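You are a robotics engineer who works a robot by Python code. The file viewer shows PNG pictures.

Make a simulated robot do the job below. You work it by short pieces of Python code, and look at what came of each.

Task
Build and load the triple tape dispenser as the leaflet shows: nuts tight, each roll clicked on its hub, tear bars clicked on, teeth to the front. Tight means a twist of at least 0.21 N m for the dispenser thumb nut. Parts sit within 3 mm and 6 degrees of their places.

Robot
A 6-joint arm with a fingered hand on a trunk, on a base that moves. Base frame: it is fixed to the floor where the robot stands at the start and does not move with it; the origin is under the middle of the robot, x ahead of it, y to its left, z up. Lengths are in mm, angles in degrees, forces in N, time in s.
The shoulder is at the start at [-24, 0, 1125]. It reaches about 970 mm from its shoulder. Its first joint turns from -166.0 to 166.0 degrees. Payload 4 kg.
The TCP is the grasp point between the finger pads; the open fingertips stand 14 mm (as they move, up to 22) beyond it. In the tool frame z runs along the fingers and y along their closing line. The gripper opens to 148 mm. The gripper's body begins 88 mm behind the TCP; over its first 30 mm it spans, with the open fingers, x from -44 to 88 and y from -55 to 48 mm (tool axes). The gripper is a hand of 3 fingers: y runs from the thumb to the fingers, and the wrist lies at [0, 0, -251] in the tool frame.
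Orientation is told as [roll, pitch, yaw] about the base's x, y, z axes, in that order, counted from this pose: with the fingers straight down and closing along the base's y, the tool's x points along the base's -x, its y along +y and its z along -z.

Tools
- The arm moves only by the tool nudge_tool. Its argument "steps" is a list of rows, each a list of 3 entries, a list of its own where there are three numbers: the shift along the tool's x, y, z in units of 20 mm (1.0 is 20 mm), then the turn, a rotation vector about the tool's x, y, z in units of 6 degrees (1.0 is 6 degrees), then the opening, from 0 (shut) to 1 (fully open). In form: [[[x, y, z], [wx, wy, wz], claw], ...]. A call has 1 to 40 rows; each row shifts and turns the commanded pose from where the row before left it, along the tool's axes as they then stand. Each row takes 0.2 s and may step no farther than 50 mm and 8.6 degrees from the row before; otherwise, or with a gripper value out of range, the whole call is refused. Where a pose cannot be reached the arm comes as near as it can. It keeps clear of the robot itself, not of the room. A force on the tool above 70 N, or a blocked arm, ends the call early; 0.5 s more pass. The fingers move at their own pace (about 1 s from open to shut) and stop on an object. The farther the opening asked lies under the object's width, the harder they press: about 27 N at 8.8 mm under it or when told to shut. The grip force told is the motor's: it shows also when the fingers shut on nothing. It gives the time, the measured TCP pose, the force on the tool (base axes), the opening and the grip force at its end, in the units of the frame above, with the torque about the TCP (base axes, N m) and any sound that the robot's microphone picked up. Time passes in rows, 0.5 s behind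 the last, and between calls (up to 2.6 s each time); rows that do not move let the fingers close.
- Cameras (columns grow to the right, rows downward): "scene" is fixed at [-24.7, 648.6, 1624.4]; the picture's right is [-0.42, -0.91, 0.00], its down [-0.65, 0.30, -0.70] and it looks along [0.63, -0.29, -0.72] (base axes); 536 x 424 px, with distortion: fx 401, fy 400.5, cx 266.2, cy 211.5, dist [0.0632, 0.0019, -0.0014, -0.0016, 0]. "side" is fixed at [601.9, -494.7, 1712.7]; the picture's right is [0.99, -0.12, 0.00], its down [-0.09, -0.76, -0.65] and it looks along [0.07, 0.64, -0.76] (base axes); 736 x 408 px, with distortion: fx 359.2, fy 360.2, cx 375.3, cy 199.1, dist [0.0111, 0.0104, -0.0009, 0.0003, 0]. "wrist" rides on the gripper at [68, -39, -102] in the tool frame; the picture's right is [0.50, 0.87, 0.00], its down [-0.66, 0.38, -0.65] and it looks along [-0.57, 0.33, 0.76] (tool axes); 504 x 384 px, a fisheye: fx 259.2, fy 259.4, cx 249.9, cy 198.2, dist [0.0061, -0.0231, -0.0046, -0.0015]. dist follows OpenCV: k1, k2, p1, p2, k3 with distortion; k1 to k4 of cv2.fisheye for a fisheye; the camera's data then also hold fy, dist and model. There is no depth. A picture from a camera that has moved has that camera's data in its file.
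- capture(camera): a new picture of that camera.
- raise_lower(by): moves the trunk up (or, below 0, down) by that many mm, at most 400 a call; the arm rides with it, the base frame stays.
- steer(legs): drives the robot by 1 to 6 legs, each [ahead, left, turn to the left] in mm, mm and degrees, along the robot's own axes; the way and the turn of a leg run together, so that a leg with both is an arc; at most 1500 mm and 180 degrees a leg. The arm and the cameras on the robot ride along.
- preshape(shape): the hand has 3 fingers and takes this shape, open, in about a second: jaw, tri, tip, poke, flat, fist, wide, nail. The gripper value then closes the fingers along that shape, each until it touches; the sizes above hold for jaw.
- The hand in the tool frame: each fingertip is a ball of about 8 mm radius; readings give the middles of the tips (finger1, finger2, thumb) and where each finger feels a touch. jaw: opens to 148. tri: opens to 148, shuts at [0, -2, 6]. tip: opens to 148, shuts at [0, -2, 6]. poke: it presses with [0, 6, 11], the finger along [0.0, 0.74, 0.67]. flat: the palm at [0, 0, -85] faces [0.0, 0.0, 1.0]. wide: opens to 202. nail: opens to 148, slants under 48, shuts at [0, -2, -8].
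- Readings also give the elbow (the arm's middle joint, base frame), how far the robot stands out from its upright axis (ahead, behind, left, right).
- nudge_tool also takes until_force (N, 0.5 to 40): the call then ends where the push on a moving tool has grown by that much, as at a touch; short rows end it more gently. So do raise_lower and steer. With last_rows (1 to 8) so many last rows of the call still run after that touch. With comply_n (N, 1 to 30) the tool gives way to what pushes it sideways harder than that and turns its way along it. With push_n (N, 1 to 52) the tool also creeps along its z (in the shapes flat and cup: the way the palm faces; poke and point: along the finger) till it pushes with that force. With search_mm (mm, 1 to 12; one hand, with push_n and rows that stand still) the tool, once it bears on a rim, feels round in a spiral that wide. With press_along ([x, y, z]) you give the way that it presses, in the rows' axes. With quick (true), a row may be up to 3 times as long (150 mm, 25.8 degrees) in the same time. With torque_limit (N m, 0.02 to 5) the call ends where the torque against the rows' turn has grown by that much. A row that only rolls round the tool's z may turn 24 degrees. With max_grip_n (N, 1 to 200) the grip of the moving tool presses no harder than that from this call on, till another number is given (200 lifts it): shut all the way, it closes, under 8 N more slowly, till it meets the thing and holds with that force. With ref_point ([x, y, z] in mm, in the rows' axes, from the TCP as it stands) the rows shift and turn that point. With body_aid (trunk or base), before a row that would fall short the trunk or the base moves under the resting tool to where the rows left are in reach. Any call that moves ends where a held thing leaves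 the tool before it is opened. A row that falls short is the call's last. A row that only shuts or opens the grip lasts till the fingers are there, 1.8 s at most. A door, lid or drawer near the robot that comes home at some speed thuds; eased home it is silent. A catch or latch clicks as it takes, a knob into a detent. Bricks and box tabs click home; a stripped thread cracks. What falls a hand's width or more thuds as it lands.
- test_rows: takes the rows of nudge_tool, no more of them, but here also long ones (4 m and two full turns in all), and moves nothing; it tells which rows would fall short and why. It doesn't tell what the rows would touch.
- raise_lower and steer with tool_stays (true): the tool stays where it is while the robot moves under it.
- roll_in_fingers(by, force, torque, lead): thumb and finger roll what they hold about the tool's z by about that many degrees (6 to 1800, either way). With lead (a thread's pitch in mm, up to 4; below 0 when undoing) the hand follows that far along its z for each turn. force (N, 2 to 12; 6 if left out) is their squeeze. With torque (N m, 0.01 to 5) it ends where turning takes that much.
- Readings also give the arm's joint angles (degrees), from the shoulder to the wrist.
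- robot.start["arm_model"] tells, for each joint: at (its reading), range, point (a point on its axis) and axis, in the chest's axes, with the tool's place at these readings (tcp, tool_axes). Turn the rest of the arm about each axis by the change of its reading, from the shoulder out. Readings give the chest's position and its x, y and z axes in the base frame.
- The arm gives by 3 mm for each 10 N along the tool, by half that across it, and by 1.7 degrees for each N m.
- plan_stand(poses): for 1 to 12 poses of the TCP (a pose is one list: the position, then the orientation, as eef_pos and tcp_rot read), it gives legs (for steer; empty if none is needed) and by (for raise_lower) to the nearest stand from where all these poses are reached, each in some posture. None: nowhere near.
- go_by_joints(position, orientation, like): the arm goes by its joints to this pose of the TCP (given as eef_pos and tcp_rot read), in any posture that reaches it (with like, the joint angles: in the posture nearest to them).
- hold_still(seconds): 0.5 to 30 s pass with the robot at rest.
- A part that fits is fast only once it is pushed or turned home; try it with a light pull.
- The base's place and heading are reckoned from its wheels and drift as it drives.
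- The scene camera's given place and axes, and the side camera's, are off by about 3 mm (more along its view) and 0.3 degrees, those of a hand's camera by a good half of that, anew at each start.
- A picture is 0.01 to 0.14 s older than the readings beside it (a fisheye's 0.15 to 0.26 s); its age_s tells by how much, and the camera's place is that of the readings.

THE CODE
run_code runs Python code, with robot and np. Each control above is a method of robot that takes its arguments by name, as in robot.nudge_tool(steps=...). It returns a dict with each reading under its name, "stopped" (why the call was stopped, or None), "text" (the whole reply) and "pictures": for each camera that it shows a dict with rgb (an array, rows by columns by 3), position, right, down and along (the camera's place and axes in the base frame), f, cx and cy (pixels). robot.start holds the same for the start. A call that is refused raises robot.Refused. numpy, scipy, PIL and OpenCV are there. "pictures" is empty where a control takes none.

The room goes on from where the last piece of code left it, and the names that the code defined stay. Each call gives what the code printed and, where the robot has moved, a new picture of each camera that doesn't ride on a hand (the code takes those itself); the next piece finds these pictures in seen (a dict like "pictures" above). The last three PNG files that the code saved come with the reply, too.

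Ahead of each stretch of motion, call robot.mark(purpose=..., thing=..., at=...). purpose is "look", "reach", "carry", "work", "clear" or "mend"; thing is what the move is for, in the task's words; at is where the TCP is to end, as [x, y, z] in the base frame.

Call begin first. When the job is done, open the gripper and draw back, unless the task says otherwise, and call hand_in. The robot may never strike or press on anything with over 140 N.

Request:
begin()

```text
The code runs in /workdir/runs/start0.
time: 0.0
eef_pos: [443.1, 52.3, 1099.6]
tcp_rot: [0.0, 0.1, 0.0]
wrist_force: [0.2, -0.3, -0.1]
torque: [-0.02, 0.01, -0.02]
gripper_width: 148.0
finger_force: 0.1
shape: jaw
fingertips: [[71.3, 41.5, 5.7], [-70.6, 41.2, 6.7], [0.2, -82.1, 6.5]]
joint angles: [-6.9, 9.5, 0.0, 99.8, -1.0, 63.2, -82.7]
elbow: [120.4, 11.9, 1473.0]
trunk travel left (down, up): [-275.0, 42.0]
robot x, y, heading: [2.6, -3.4, -0.1]
stands out: [527.0, 278.0, 334.0, 260.0]
chest position: [-55.0, 0.1, 1130.3]
chest axes: [[0.9912, 0.0, -0.1322], [0.0, 1.0, 0.0], [0.1322, 0.0, 0.9912]]
at 0 s; pictures: scene, side
```

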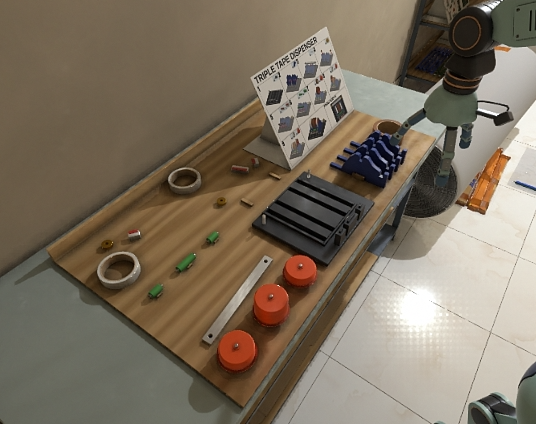

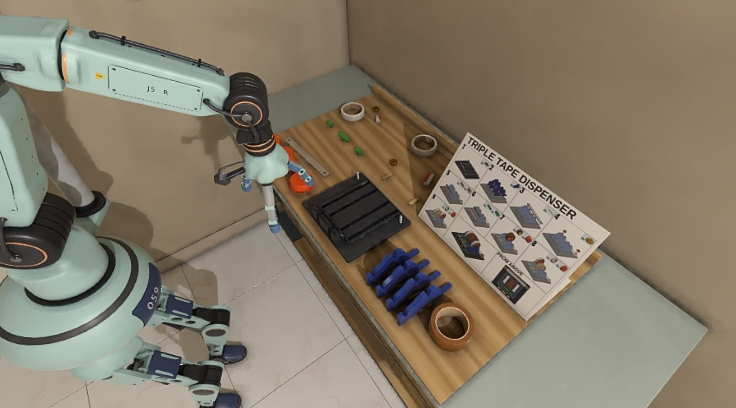

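```python
from PIL import Image
import cv2, json
print(robot.start.keys())
print(robot.start['arm_model'])
pics=robot.start['pictures']
for k,p in pics.items():
    print(k,{a:b for a,b in p.items() if a!='rgb'})
def save(rgb,name,box=None,s=3):
    im=Image.fromarray(np.asarray(rgb).astype(np.uint8))
    if box: im=im.crop(box)
    im=im.resize((int(im.width*s),int(im.height*s)),Image.LANCZOS)
    im.save(name)
w=robot.capture(camera='wrist')
print(w.keys(), w['text'])
save(w['pictures']['wrist']['rgb'],'w.png',s=2)
save(pics['side']['rgb'],'a.png',(410,120,620,330),6)
save(pics['scene']['rgb'],'b.png',(240,20,370,180),7)
```

```text
dict_keys(['stopped', 'text', 'time', 'eef_pos', 'tcp_rot', 'wrist_force', 'torque', 'gripper_width', 'finger_force', 'shape', 'fingertips', 'joint angles', 'elbow', 'trunk travel left (down, up)', 'robot x, y, heading', 'stands out', 'chest position', 'chest axes', 'pictures', 'arm_model'])
{'at': [-6.9, 9.47, 0.0, 99.78, -1.02, 63.19, -82.69], 'range': [[-164.0, 164.0], [-84.0, 118.0], [0.0, 0.0], [2.0, 147.0], [-164.0, 164.0], [-115.0, 115.0], [-172.0, 172.0]], 'point': [[30.0, 0.0, -167.5], [30.0, 0.0, 0.0], [48.4, 2.2, 110.8], [128.4, 11.9, 363.0], [244.5, 26.0, 362.5], [464.8, 52.6, 285.0], [474.0, 52.6, 215.6]], 'axis': [[0.0, 0.0, -1.0], [-0.1201, 0.9928, 0.0], [0.0, 0.0, 0.0], [-0.1201, 0.9928, 0.0], [0.9372, 0.1134, -0.3297], [-0.1259, 0.9919, -0.0168], [0.1325, 0.0, -0.9912]], 'slides': [False, False, False, False, False, False, False], 'tcp': [498.0, 52.6, 36.5], 'tool_axes': [[-0.9912, 0.0001, -0.1325], [0.0001, 1.0, 0.0], [0.1325, 0.0, -0.9912]]}
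scene {'position': array([ -24.7,  648.6, 1624.4]), 'right': array([-0.422 , -0.9066,  0.    ]), 'down': array([-0.6506,  0.3028, -0.6965]), 'along': array([ 0.6314, -0.2939, -0.7176]), 'f': 401.0, 'cx': 266.2, 'cy': 211.5, 'fy': 400.5, 'dist': array([ 0.0632,  0.0019, -0.0014, -0.0016,  0.    ]), 'model': 'radial', 'age_s': 0.098}
wrist {'position': array([ 376.5,   13.3, 1201.6]), 'right': array([-0.5011,  0.8654,  0.001 ]), 'down': array([0.6554, 0.3786, 0.6535]), 'along': array([ 0.5652,  0.3281, -0.7569]), 'f': 259.2, 'cx': 249.9, 'cy': 198.2, 'fy': 259.4, 'dist': array([ 0.0061, -0.0231, -0.0046, -0.0015]), 'model': 'fisheye', 'age_s': 0.235}
side {'position': array([ 601.9, -494.7, 1712.7]), 'right': array([ 0.9934, -0.115 ,  0.    ]), 'down': array([-0.0877, -0.7573, -0.6471]), 'along': array([ 0.0744,  0.6428, -0.7624]), 'f': 359.2, 'cx': 375.3, 'cy': 199.1, 'fy': 360.2, 'dist': array([ 0.0111,  0.0104, -0.0009,  0.0003,  0.    ]), 'model': 'radial', 'age_s': 0.081}
dict_keys(['stopped', 'text', 'taken', 'pictures']) taken
at 0 s; pictures: w.png, a.png, b.png
```

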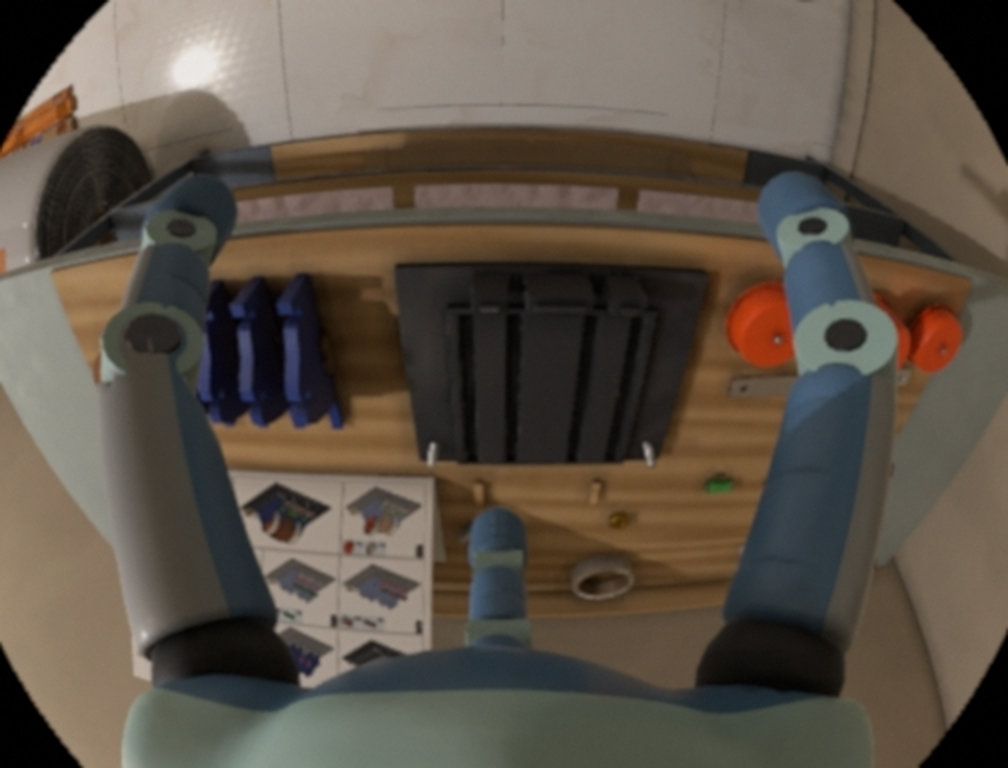

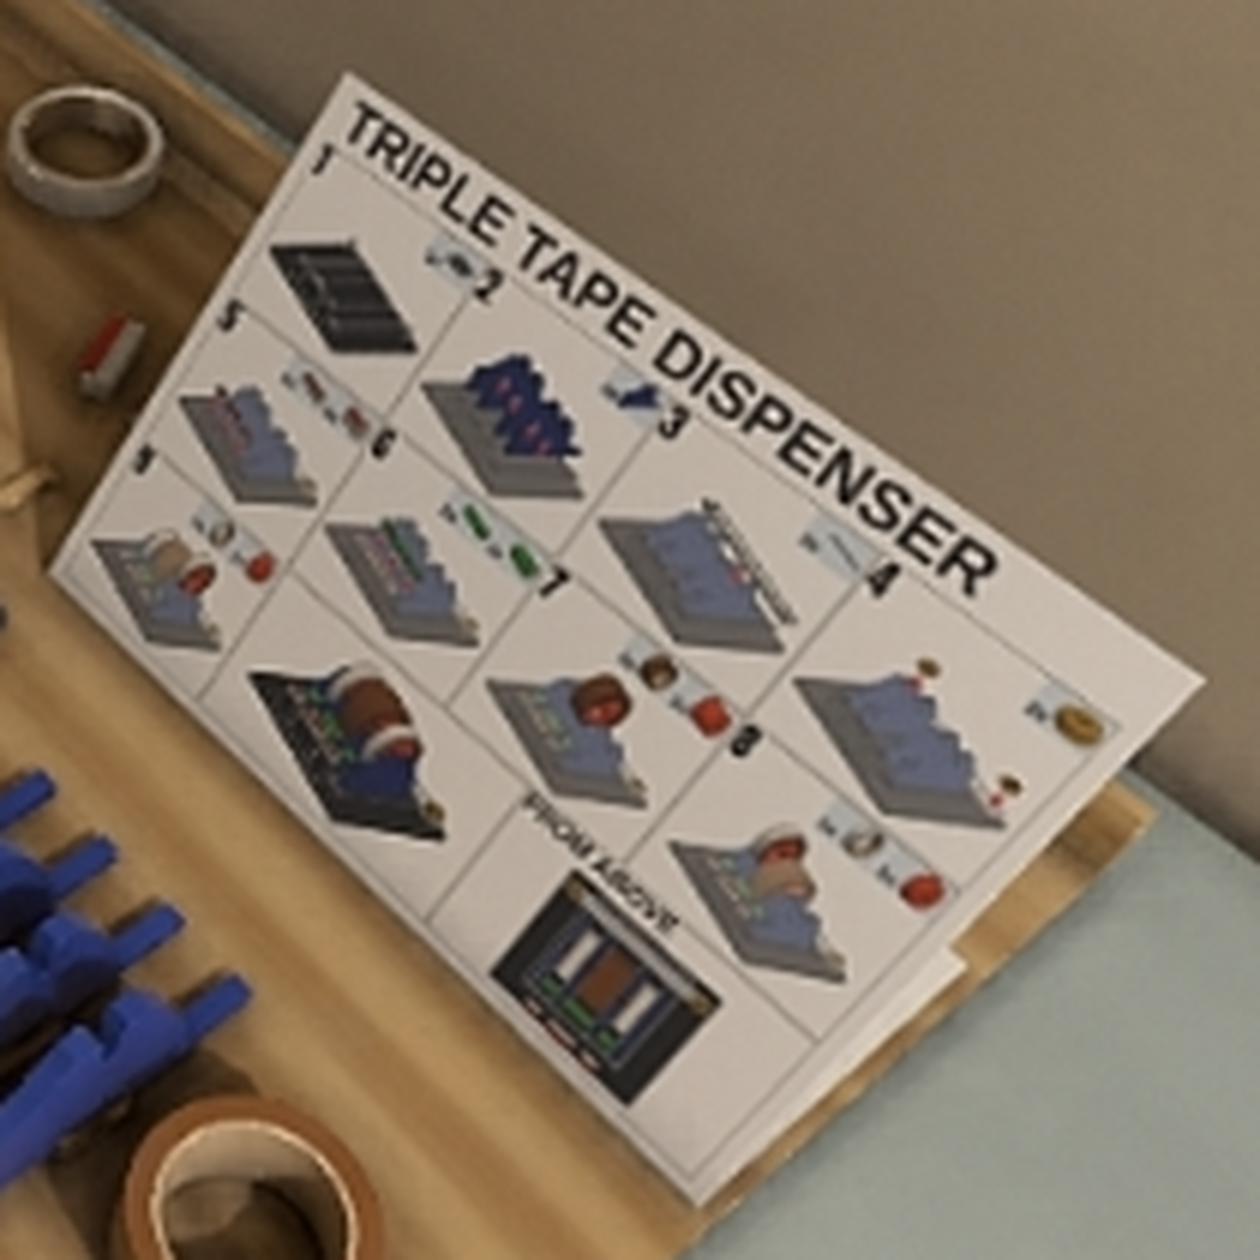

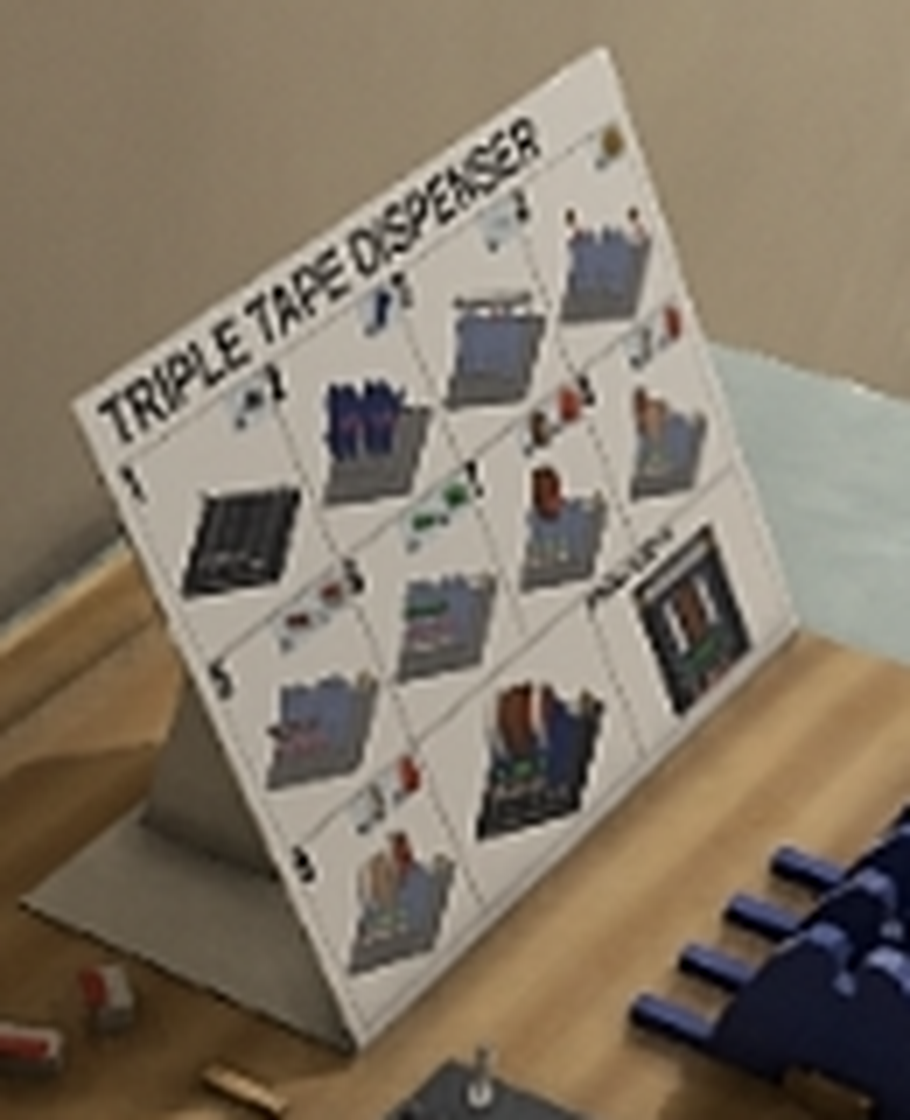

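```python
S0=pics['scene'];D0=pics['side'];W0=w['pictures']['wrist']
save(S0['rgb'],'a.png',(80,130,330,390),5)
save(S0['rgb'],'b.png',(230,100,430,280),6)
save(D0['rgb'],'c.png',(270,90,490,360),5)
```

```text
at 0 s; pictures: a.png, b.png, c.png
```

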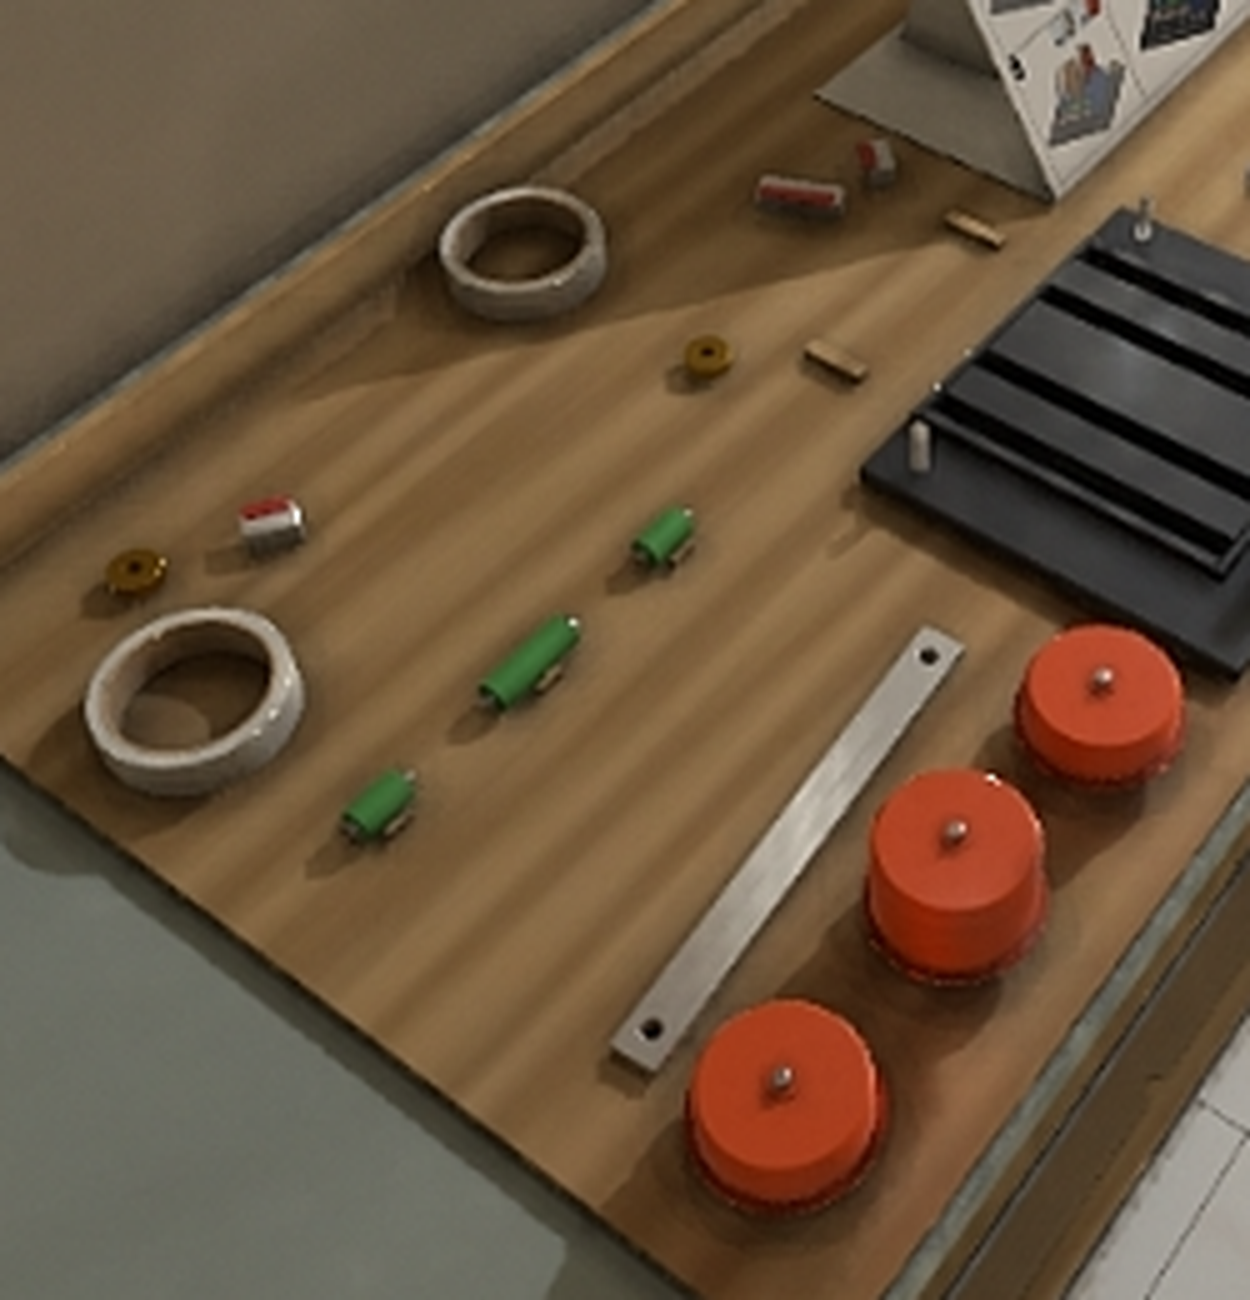

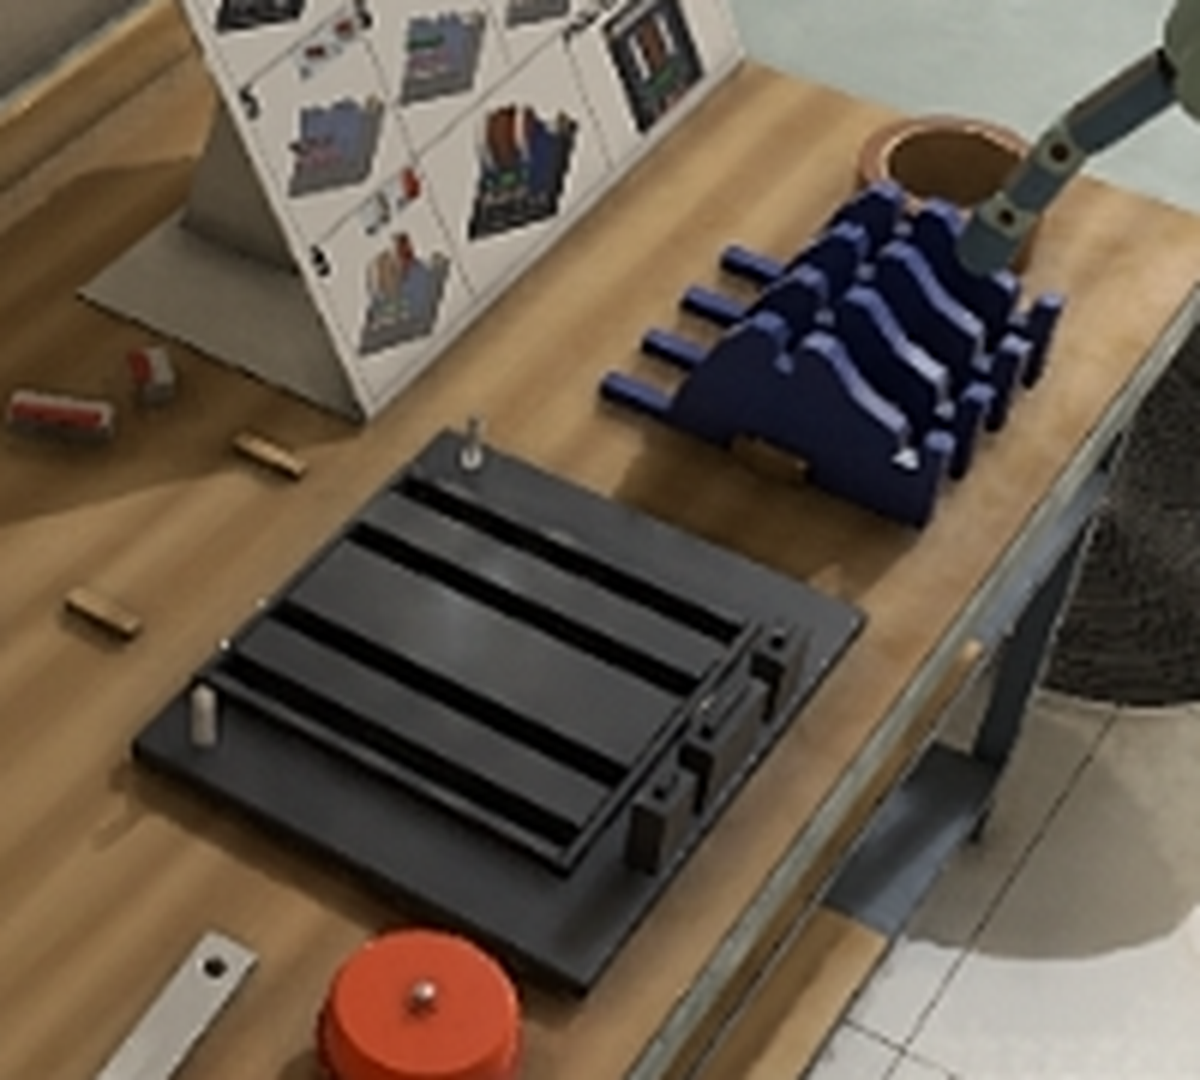

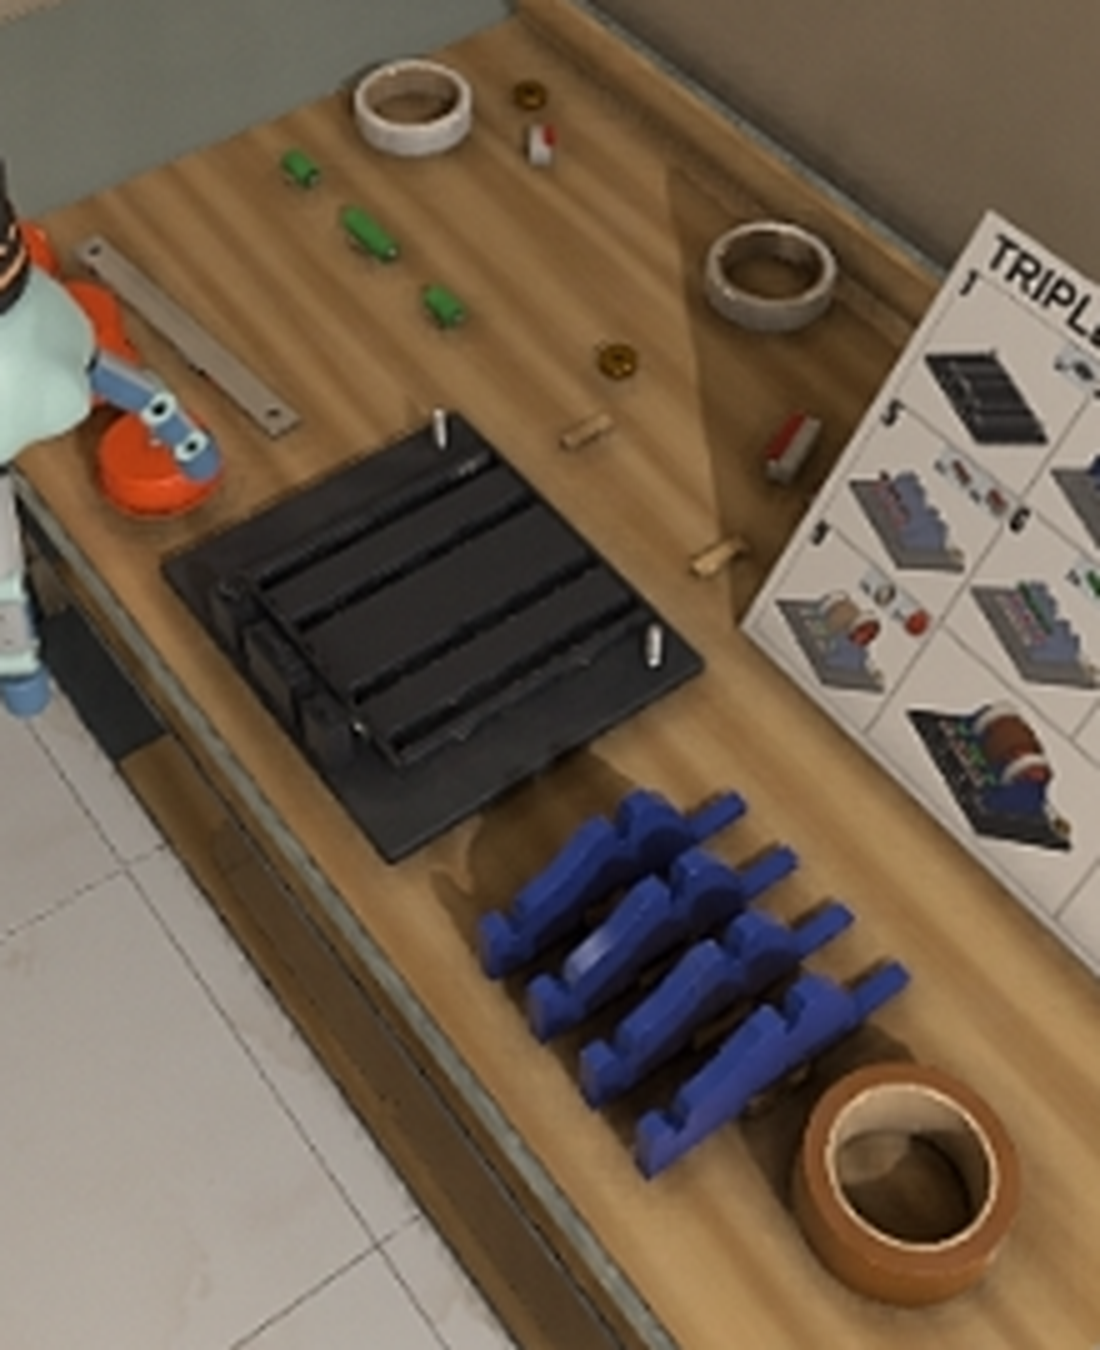

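```python
from scipy.spatial.transform import Rotation as Rot
def camR(c): 
    R=np.array([c['right'],c['down'],c['along']],float)
    U,_,Vt=np.linalg.svd(R); return U@Vt
def camK(c): return np.array([[c['f'],0,c['cx']],[0,c['fy'],c['cy']],[0,0,1.]])
def proj(c,P):
    P=np.asarray(P,float); sh=P.shape[:-1]
    X=(P.reshape(-1,3)-c['position'])@camR(c).T
    d=c['dist']
    if c['model']=='fisheye':
        r=np.hypot(X[:,0],X[:,1]); th=np.arctan2(r,X[:,2])
        td=th*(1+d[0]*th**2+d[1]*th**4+d[2]*th**6+d[3]*th**8)
        s=td/np.maximum(r,1e-9); x=X[:,0]*s;y=X[:,1]*s
    else:
        a=X[:,0]/X[:,2];b=X[:,1]/X[:,2];r2=a*a+b*b
        k=1+d[0]*r2+d[1]*r2**2+d[4]*r2**3
        x=a*k+2*d[2]*a*b+d[3]*(r2+2*a*a); y=b*k+d[2]*(r2+2*b*b)+2*d[3]*a*b
    return np.stack([x*c['f']+c['cx'],y*c['fy']+c['cy']],-1).reshape(sh+(2,))
def ray(c,uv):
    uv=np.asarray(uv,float)
    x=(uv[0]-c['cx'])/c['f'];y=(uv[1]-c['cy'])/c['fy'];d=c['dist']
    if c['model']=='fisheye':
        td=np.hypot(x,y);th=td
        for _ in range(30): th=td/(1+d[0]*th**2+d[1]*th**4+d[2]*th**6+d[3]*th**8)
        v=np.array([x/max(td,1e-9)*np.sin(th),y/max(td,1e-9)*np.sin(th),np.cos(th)])
    else:
        p=cv2.undistortPoints(uv.reshape(1,1,2),camK(c),np.asarray(d,float)).ravel()
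        v=np.array([p[0],p[1],1]);v/=np.linalg.norm(v)
    return camR(c).T@v
def onz(c,uv,z):
    r=ray(c,uv);return c['position']+r*(z-c['position'][2])/r[2]
def tri(*obs):
    A=np.zeros((3,3));b=np.zeros(3)
    for c,uv in obs:
        r=ray(c,uv);M=np.eye(3)-np.outer(r,r);A+=M;b+=M@c['position']
    P=np.linalg.solve(A,b)
    return P,[np.round(proj(c,P)-uv,1) for c,uv in obs]
def px(box,s,x,y): return np.array([box[0]+x/s-0.5,box[1]+y/s-0.5])
A=lambda x,y:px((80,130),5,x,y); B=lambda x,y:px((230,100),6,x,y); C=lambda x,y:px((270,90),5,x,y)
np.set_printoptions(precision=2,suppress=True,linewidth=160)
for n,a,b in [('stud L top',B(204,688),C(440,411)),('stud R top',B(475,420),C(654,628)),('stud L foot',B(206,742),C(441,445)),('base RL top',B(133,745),C(452,408)),('base FL',B(583,985),C(163,565)),('base FR',B(866,612),C(390,857)),('base RR',B(447,430),C(706,661)),
   ('bar hole1',A(929,656),C(273,414)),('bar hole2',A(652,1028),C(95,250)),('nut1',A(707,352),C(619,357)),('nut2',A(135,567),C(531,93)),
   ('leaf BL',B(366,420),C(742,628)),('leaf TL',px((240,20),7,73,403),px((410,120),6,346,71)),('leaf TR',px((240,20),7,603,45),px((410,120),6,1207,681)),('leaf BR',px((240,20),7,800,625),px((410,120),6,697,1207)),
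   ('roll1',A(193,680),C(413,97)),('roll2',A(523,238),C(771,262)),('g1',A(378,803),C(300,167)),('g2',A(528,662),C(368,232)),('g3',A(663,535),C(443,304)),('wood1',A(835,358),C(587,430)),('wood2',A(975,228),C(718,556))]:
    print(n,*tri((S0,a),(D0,b)))
```

```text
stud L top [639.87 347.1  862.45] [array([-0., -0.]), array([-0.,  0.])]
stud R top [750.97 150.48 862.32] [array([-0.3, -0.3]), array([-0.3,  0.3])]
stud L foot [638.84 347.29 829.13] [array([-0.2, -0.2]), array([-0.1,  0.1])]
base RL top [649.01 378.62 831.75] [array([-0.2, -0.2]), array([-0.2,  0.2])]
base FL [452.72 263.49 827.7 ] [array([-0.4, -0.3]), array([-0.3,  0.2])]
base FR [583.14  31.86 829.89] [array([-0.4, -0.3]), array([-0.4,  0.3])]
base RR [783.82 146.02 829.74] [array([-0.4, -0.4]), array([-0.4,  0.4])]
bar hole1 [526.18 394.96 824.22] [array([-0.1, -0.1]), array([-0.1,  0.1])]
bar hole2 [397.23 584.33 823.74] [array([-0., -0.]), array([-0.,  0.])]
nut1 [772.02 419.83 828.13] [array([-0., -0.]), array([-0.,  0.])]
nut2 [746.36 737.75 827.31] [array([0.1, 0.1]), array([ 0. , -0.1])]
leaf BL [813.71 175.3  822.57] [array([-0., -0.]), array([-0.,  0.])]
leaf TL [ 940.72  248.62 1082.14] [array([-0., -0.]), array([-0.,  0.])]
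leaf TR [1146.52 -114.85 1083.56] [array([0., 0.]), array([ 0., -0.])]
leaf BR [1015.71 -188.19  828.05] [array([-0.1, -0.1]), array([-0.2,  0.2])]
roll1 [649.01 723.38 841.88] [array([0.2, 0.2]), array([ 0.1, -0.1])]
roll2 [893.57 488.71 843.79] [array([-0.2, -0.2]), array([-0.1,  0.2])]
g1 [554.47 661.84 827.67] [array([0.1, 0.1]), array([ 0., -0.])]
g2 [602.96 576.07 828.48] [array([-0., -0.]), array([-0.,  0.])]
g3 [652.54 488.74 828.8 ] [array([-0., -0.]), array([-0.,  0.])]
wood1 [740.21 354.55 824.75] [array([-0., -0.]), array([-0.,  0.])]
wood2 [808.8  232.95 824.76] [array([-0.1, -0.1]), array([-0.1,  0.1])]
at 0 s; pictures: none, as the robot has not moved
```

```python
def rectify(c,O,ex,ey,wd,ht,res,interp=cv2.INTER_CUBIC):
    xs=(np.arange(int(wd*res))+.5)/res; ys=(np.arange(int(ht*res))+.5)/res
    P=np.asarray(O)+xs[None,:,None]*np.asarray(ex)+ys[:,None,None]*np.asarray(ey)
    uv=proj(c,P).astype(np.float32)
    return cv2.remap(np.asarray(c['rgb']).astype(np.uint8),uv[...,0],uv[...,1],interp)
TL=np.array([940.7,248.6,1082.1]);TR=np.array([1146.5,-114.85,1083.5]);BL=np.array([813.7,175.3,822.6])
lex=(TR-TL);LW=np.linalg.norm(lex);lex/=LW;ley=BL-TL;LH=np.linalg.norm(ley);ley/=LH
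print(LW,LH,lex,ley)
Image.fromarray(rectify(D0,TL,lex,ley,LW,LH,3.6,cv2.INTER_LANCZOS4)).save('a.png')
Image.fromarray(rectify(S0,TL,lex,ley,LW,LH,3.6,cv2.INTER_LANCZOS4)).save('b.png')
```

```text
417.6739188649442 298.0639864190237 [ 0.49 -0.87  0.  ] [-0.43 -0.25 -0.87]
at 0 s; pictures: a.png, b.png
```

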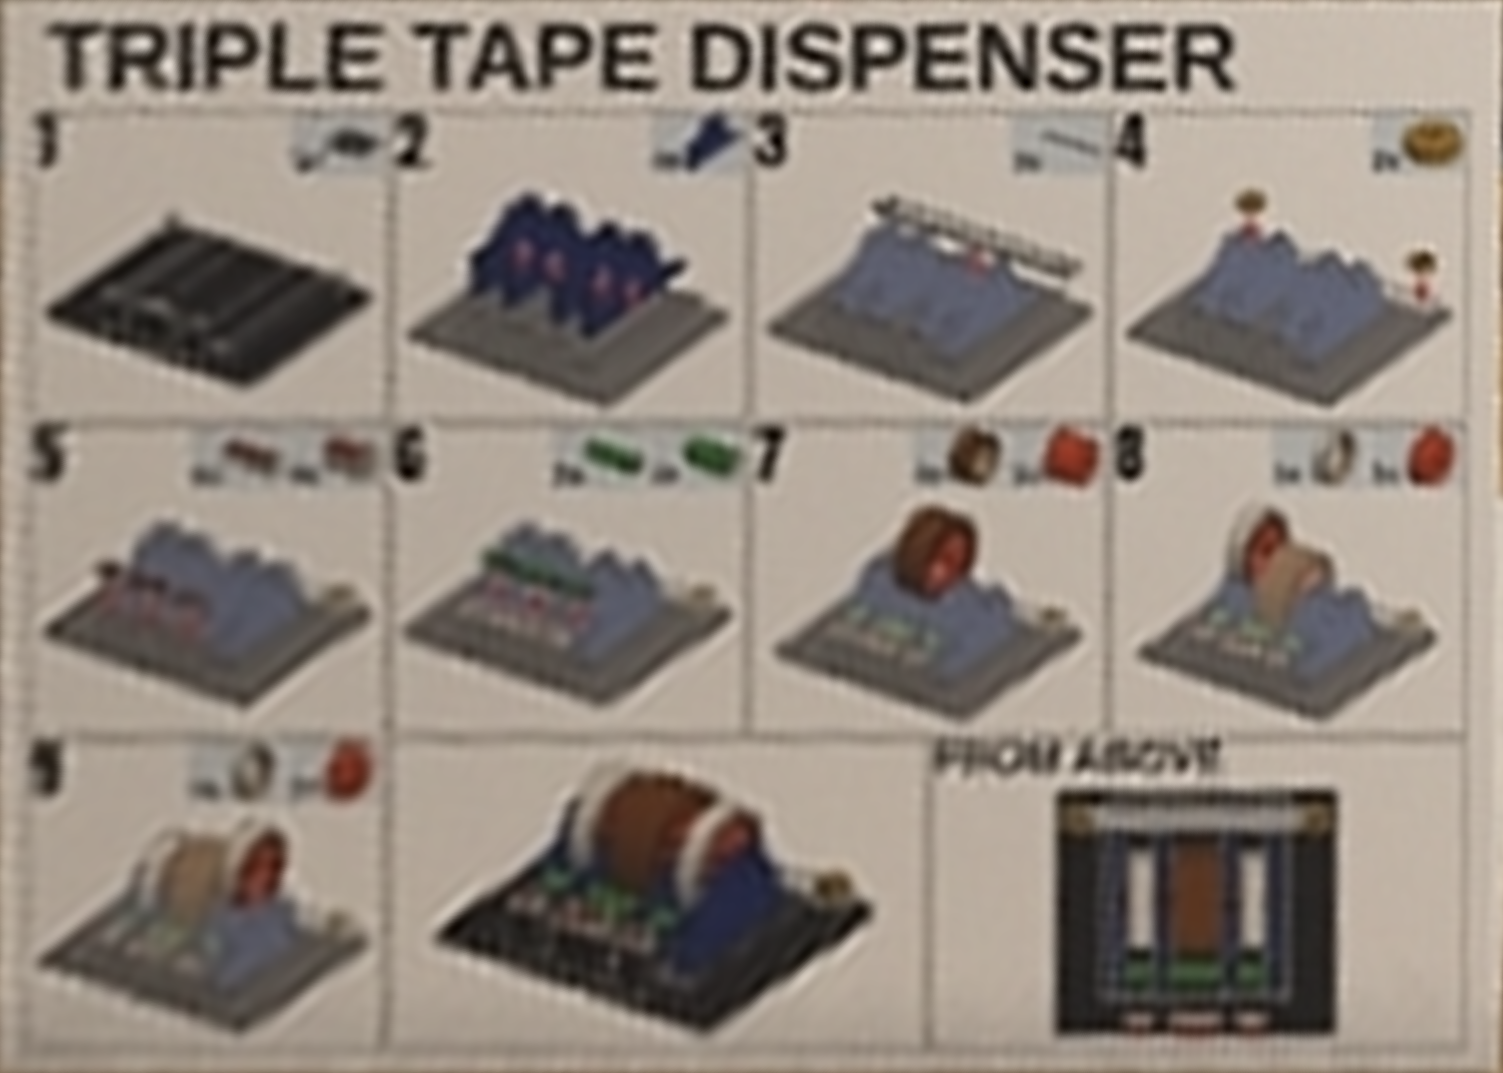

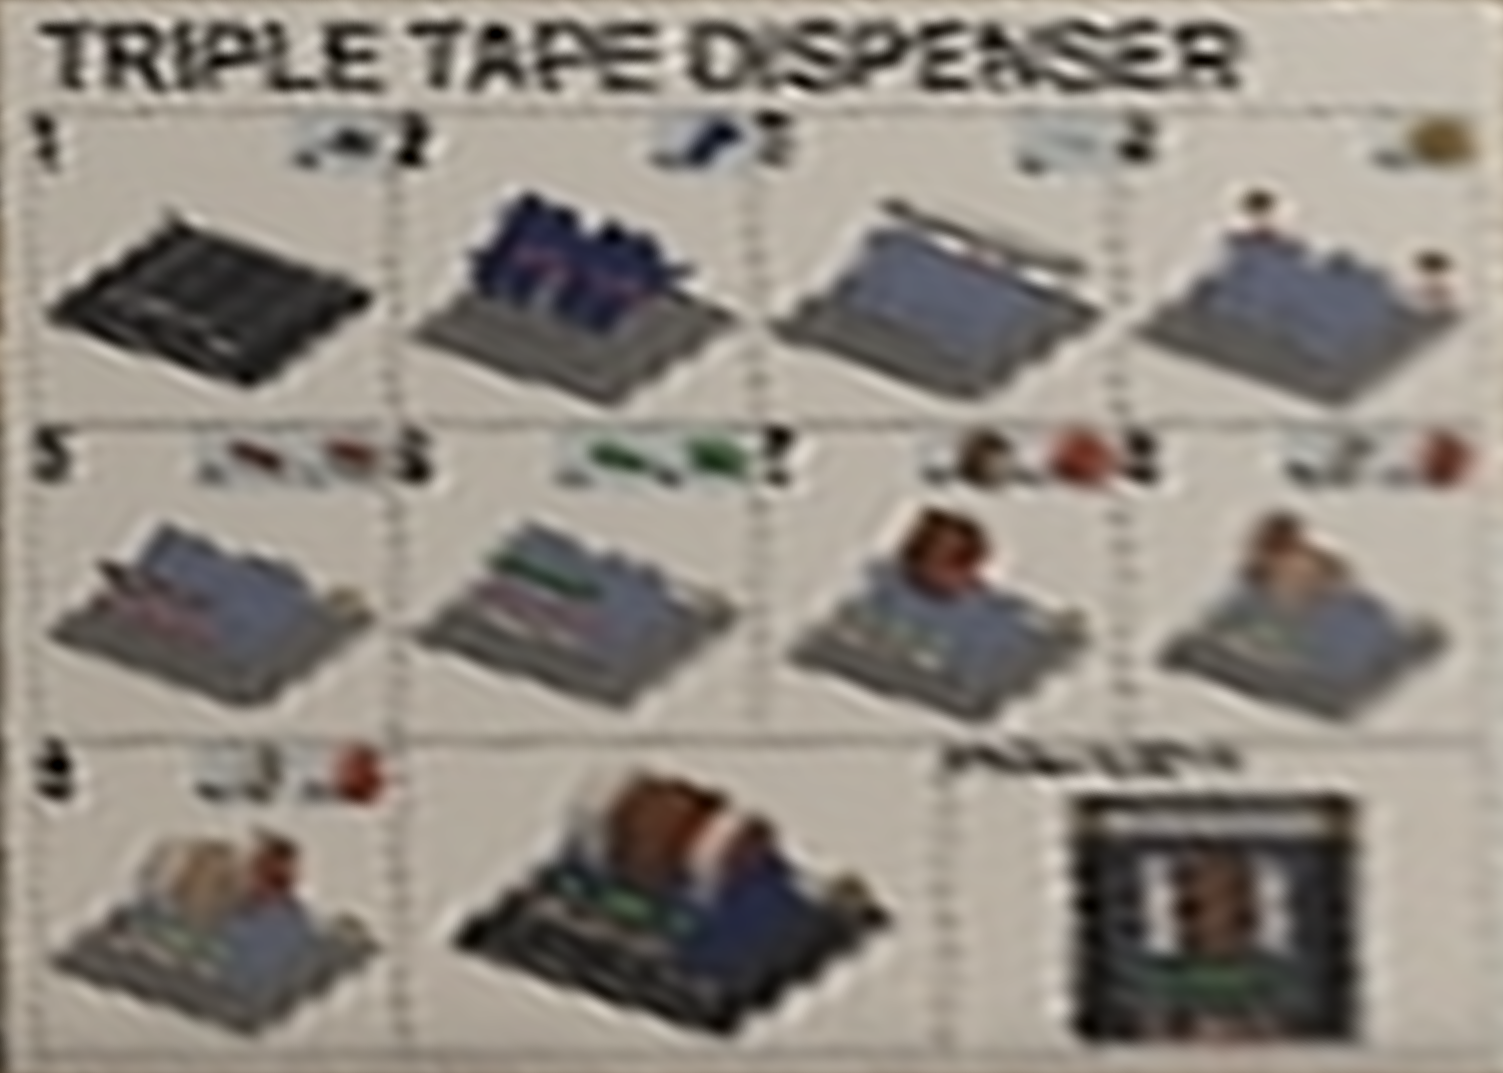

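```python
from PIL import ImageDraw
TH=np.radians(29.7); EU=np.array([np.cos(TH),np.sin(TH),0]);EV=np.array([-np.sin(TH),np.cos(TH),0]);EZ=np.array([0,0,1.]);O0=np.array([617.,205.,0])
RT=np.stack([EU,EV,EZ],1)
def T2B(p): return O0+np.asarray(p,float)@RT.T
def B2T(p): return (np.asarray(p,float)-O0)@RT
def top(c,z,u0,u1,v0,v1,res,grid=20,gain=1.0,gamma=1.0):
    # picture: up=+u, left=+v
    im=rectify(c,T2B([u1,v1,z]),-EV,-EU,v1-v0,u1-u0,res)
    im=(np.clip((im/255.*gain),0,1)**gamma*255).astype(np.uint8)
    im=Image.fromarray(im);d=ImageDraw.Draw(im,'RGBA')
    if grid:
        for u in np.arange(np.ceil(u0/grid)*grid,u1,grid):
            y=(u1-u)*res;d.line([(0,y),(im.width,y)],fill=(0,255,255,60));d.text((2,y),str(int(u)),fill=(255,255,0))
        for v in np.arange(np.ceil(v0/grid)*grid,v1,grid):
            x=(v1-v)*res;d.line([(x,0),(x,im.height)],fill=(0,255,255,60));d.text((x+1,2),str(int(v)),fill=(255,255,0))
    return im
def hcat(*ims):
    o=Image.new('RGB',(sum(i.width for i in ims),max(i.height for i in ims)));x=0
    for i in ims:o.paste(i,(x,0));x+=i.width
    return o
def vcat(*ims):
    o=Image.new('RGB',(max(i.width for i in ims),sum(i.height for i in ims)));y=0
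    for i in ims:o.paste(i,(0,y));y+=i.height
    return o
top(S0,820,-170,480,-480,580,1.5,50).save('a.png')
top(D0,820,-170,480,-480,580,1.5,50).save('b.png')
top(W0,836,-140,180,-160,160,4,20,gamma=0.6).save('c.png')
print(B2T([0,0,0]),B2T([443,52,1100]))
```

```text
[-637.51  127.63    0.  ] [-226.95  -46.69 1100.  ]
at 0 s; pictures: a.png, b.png, c.png
```

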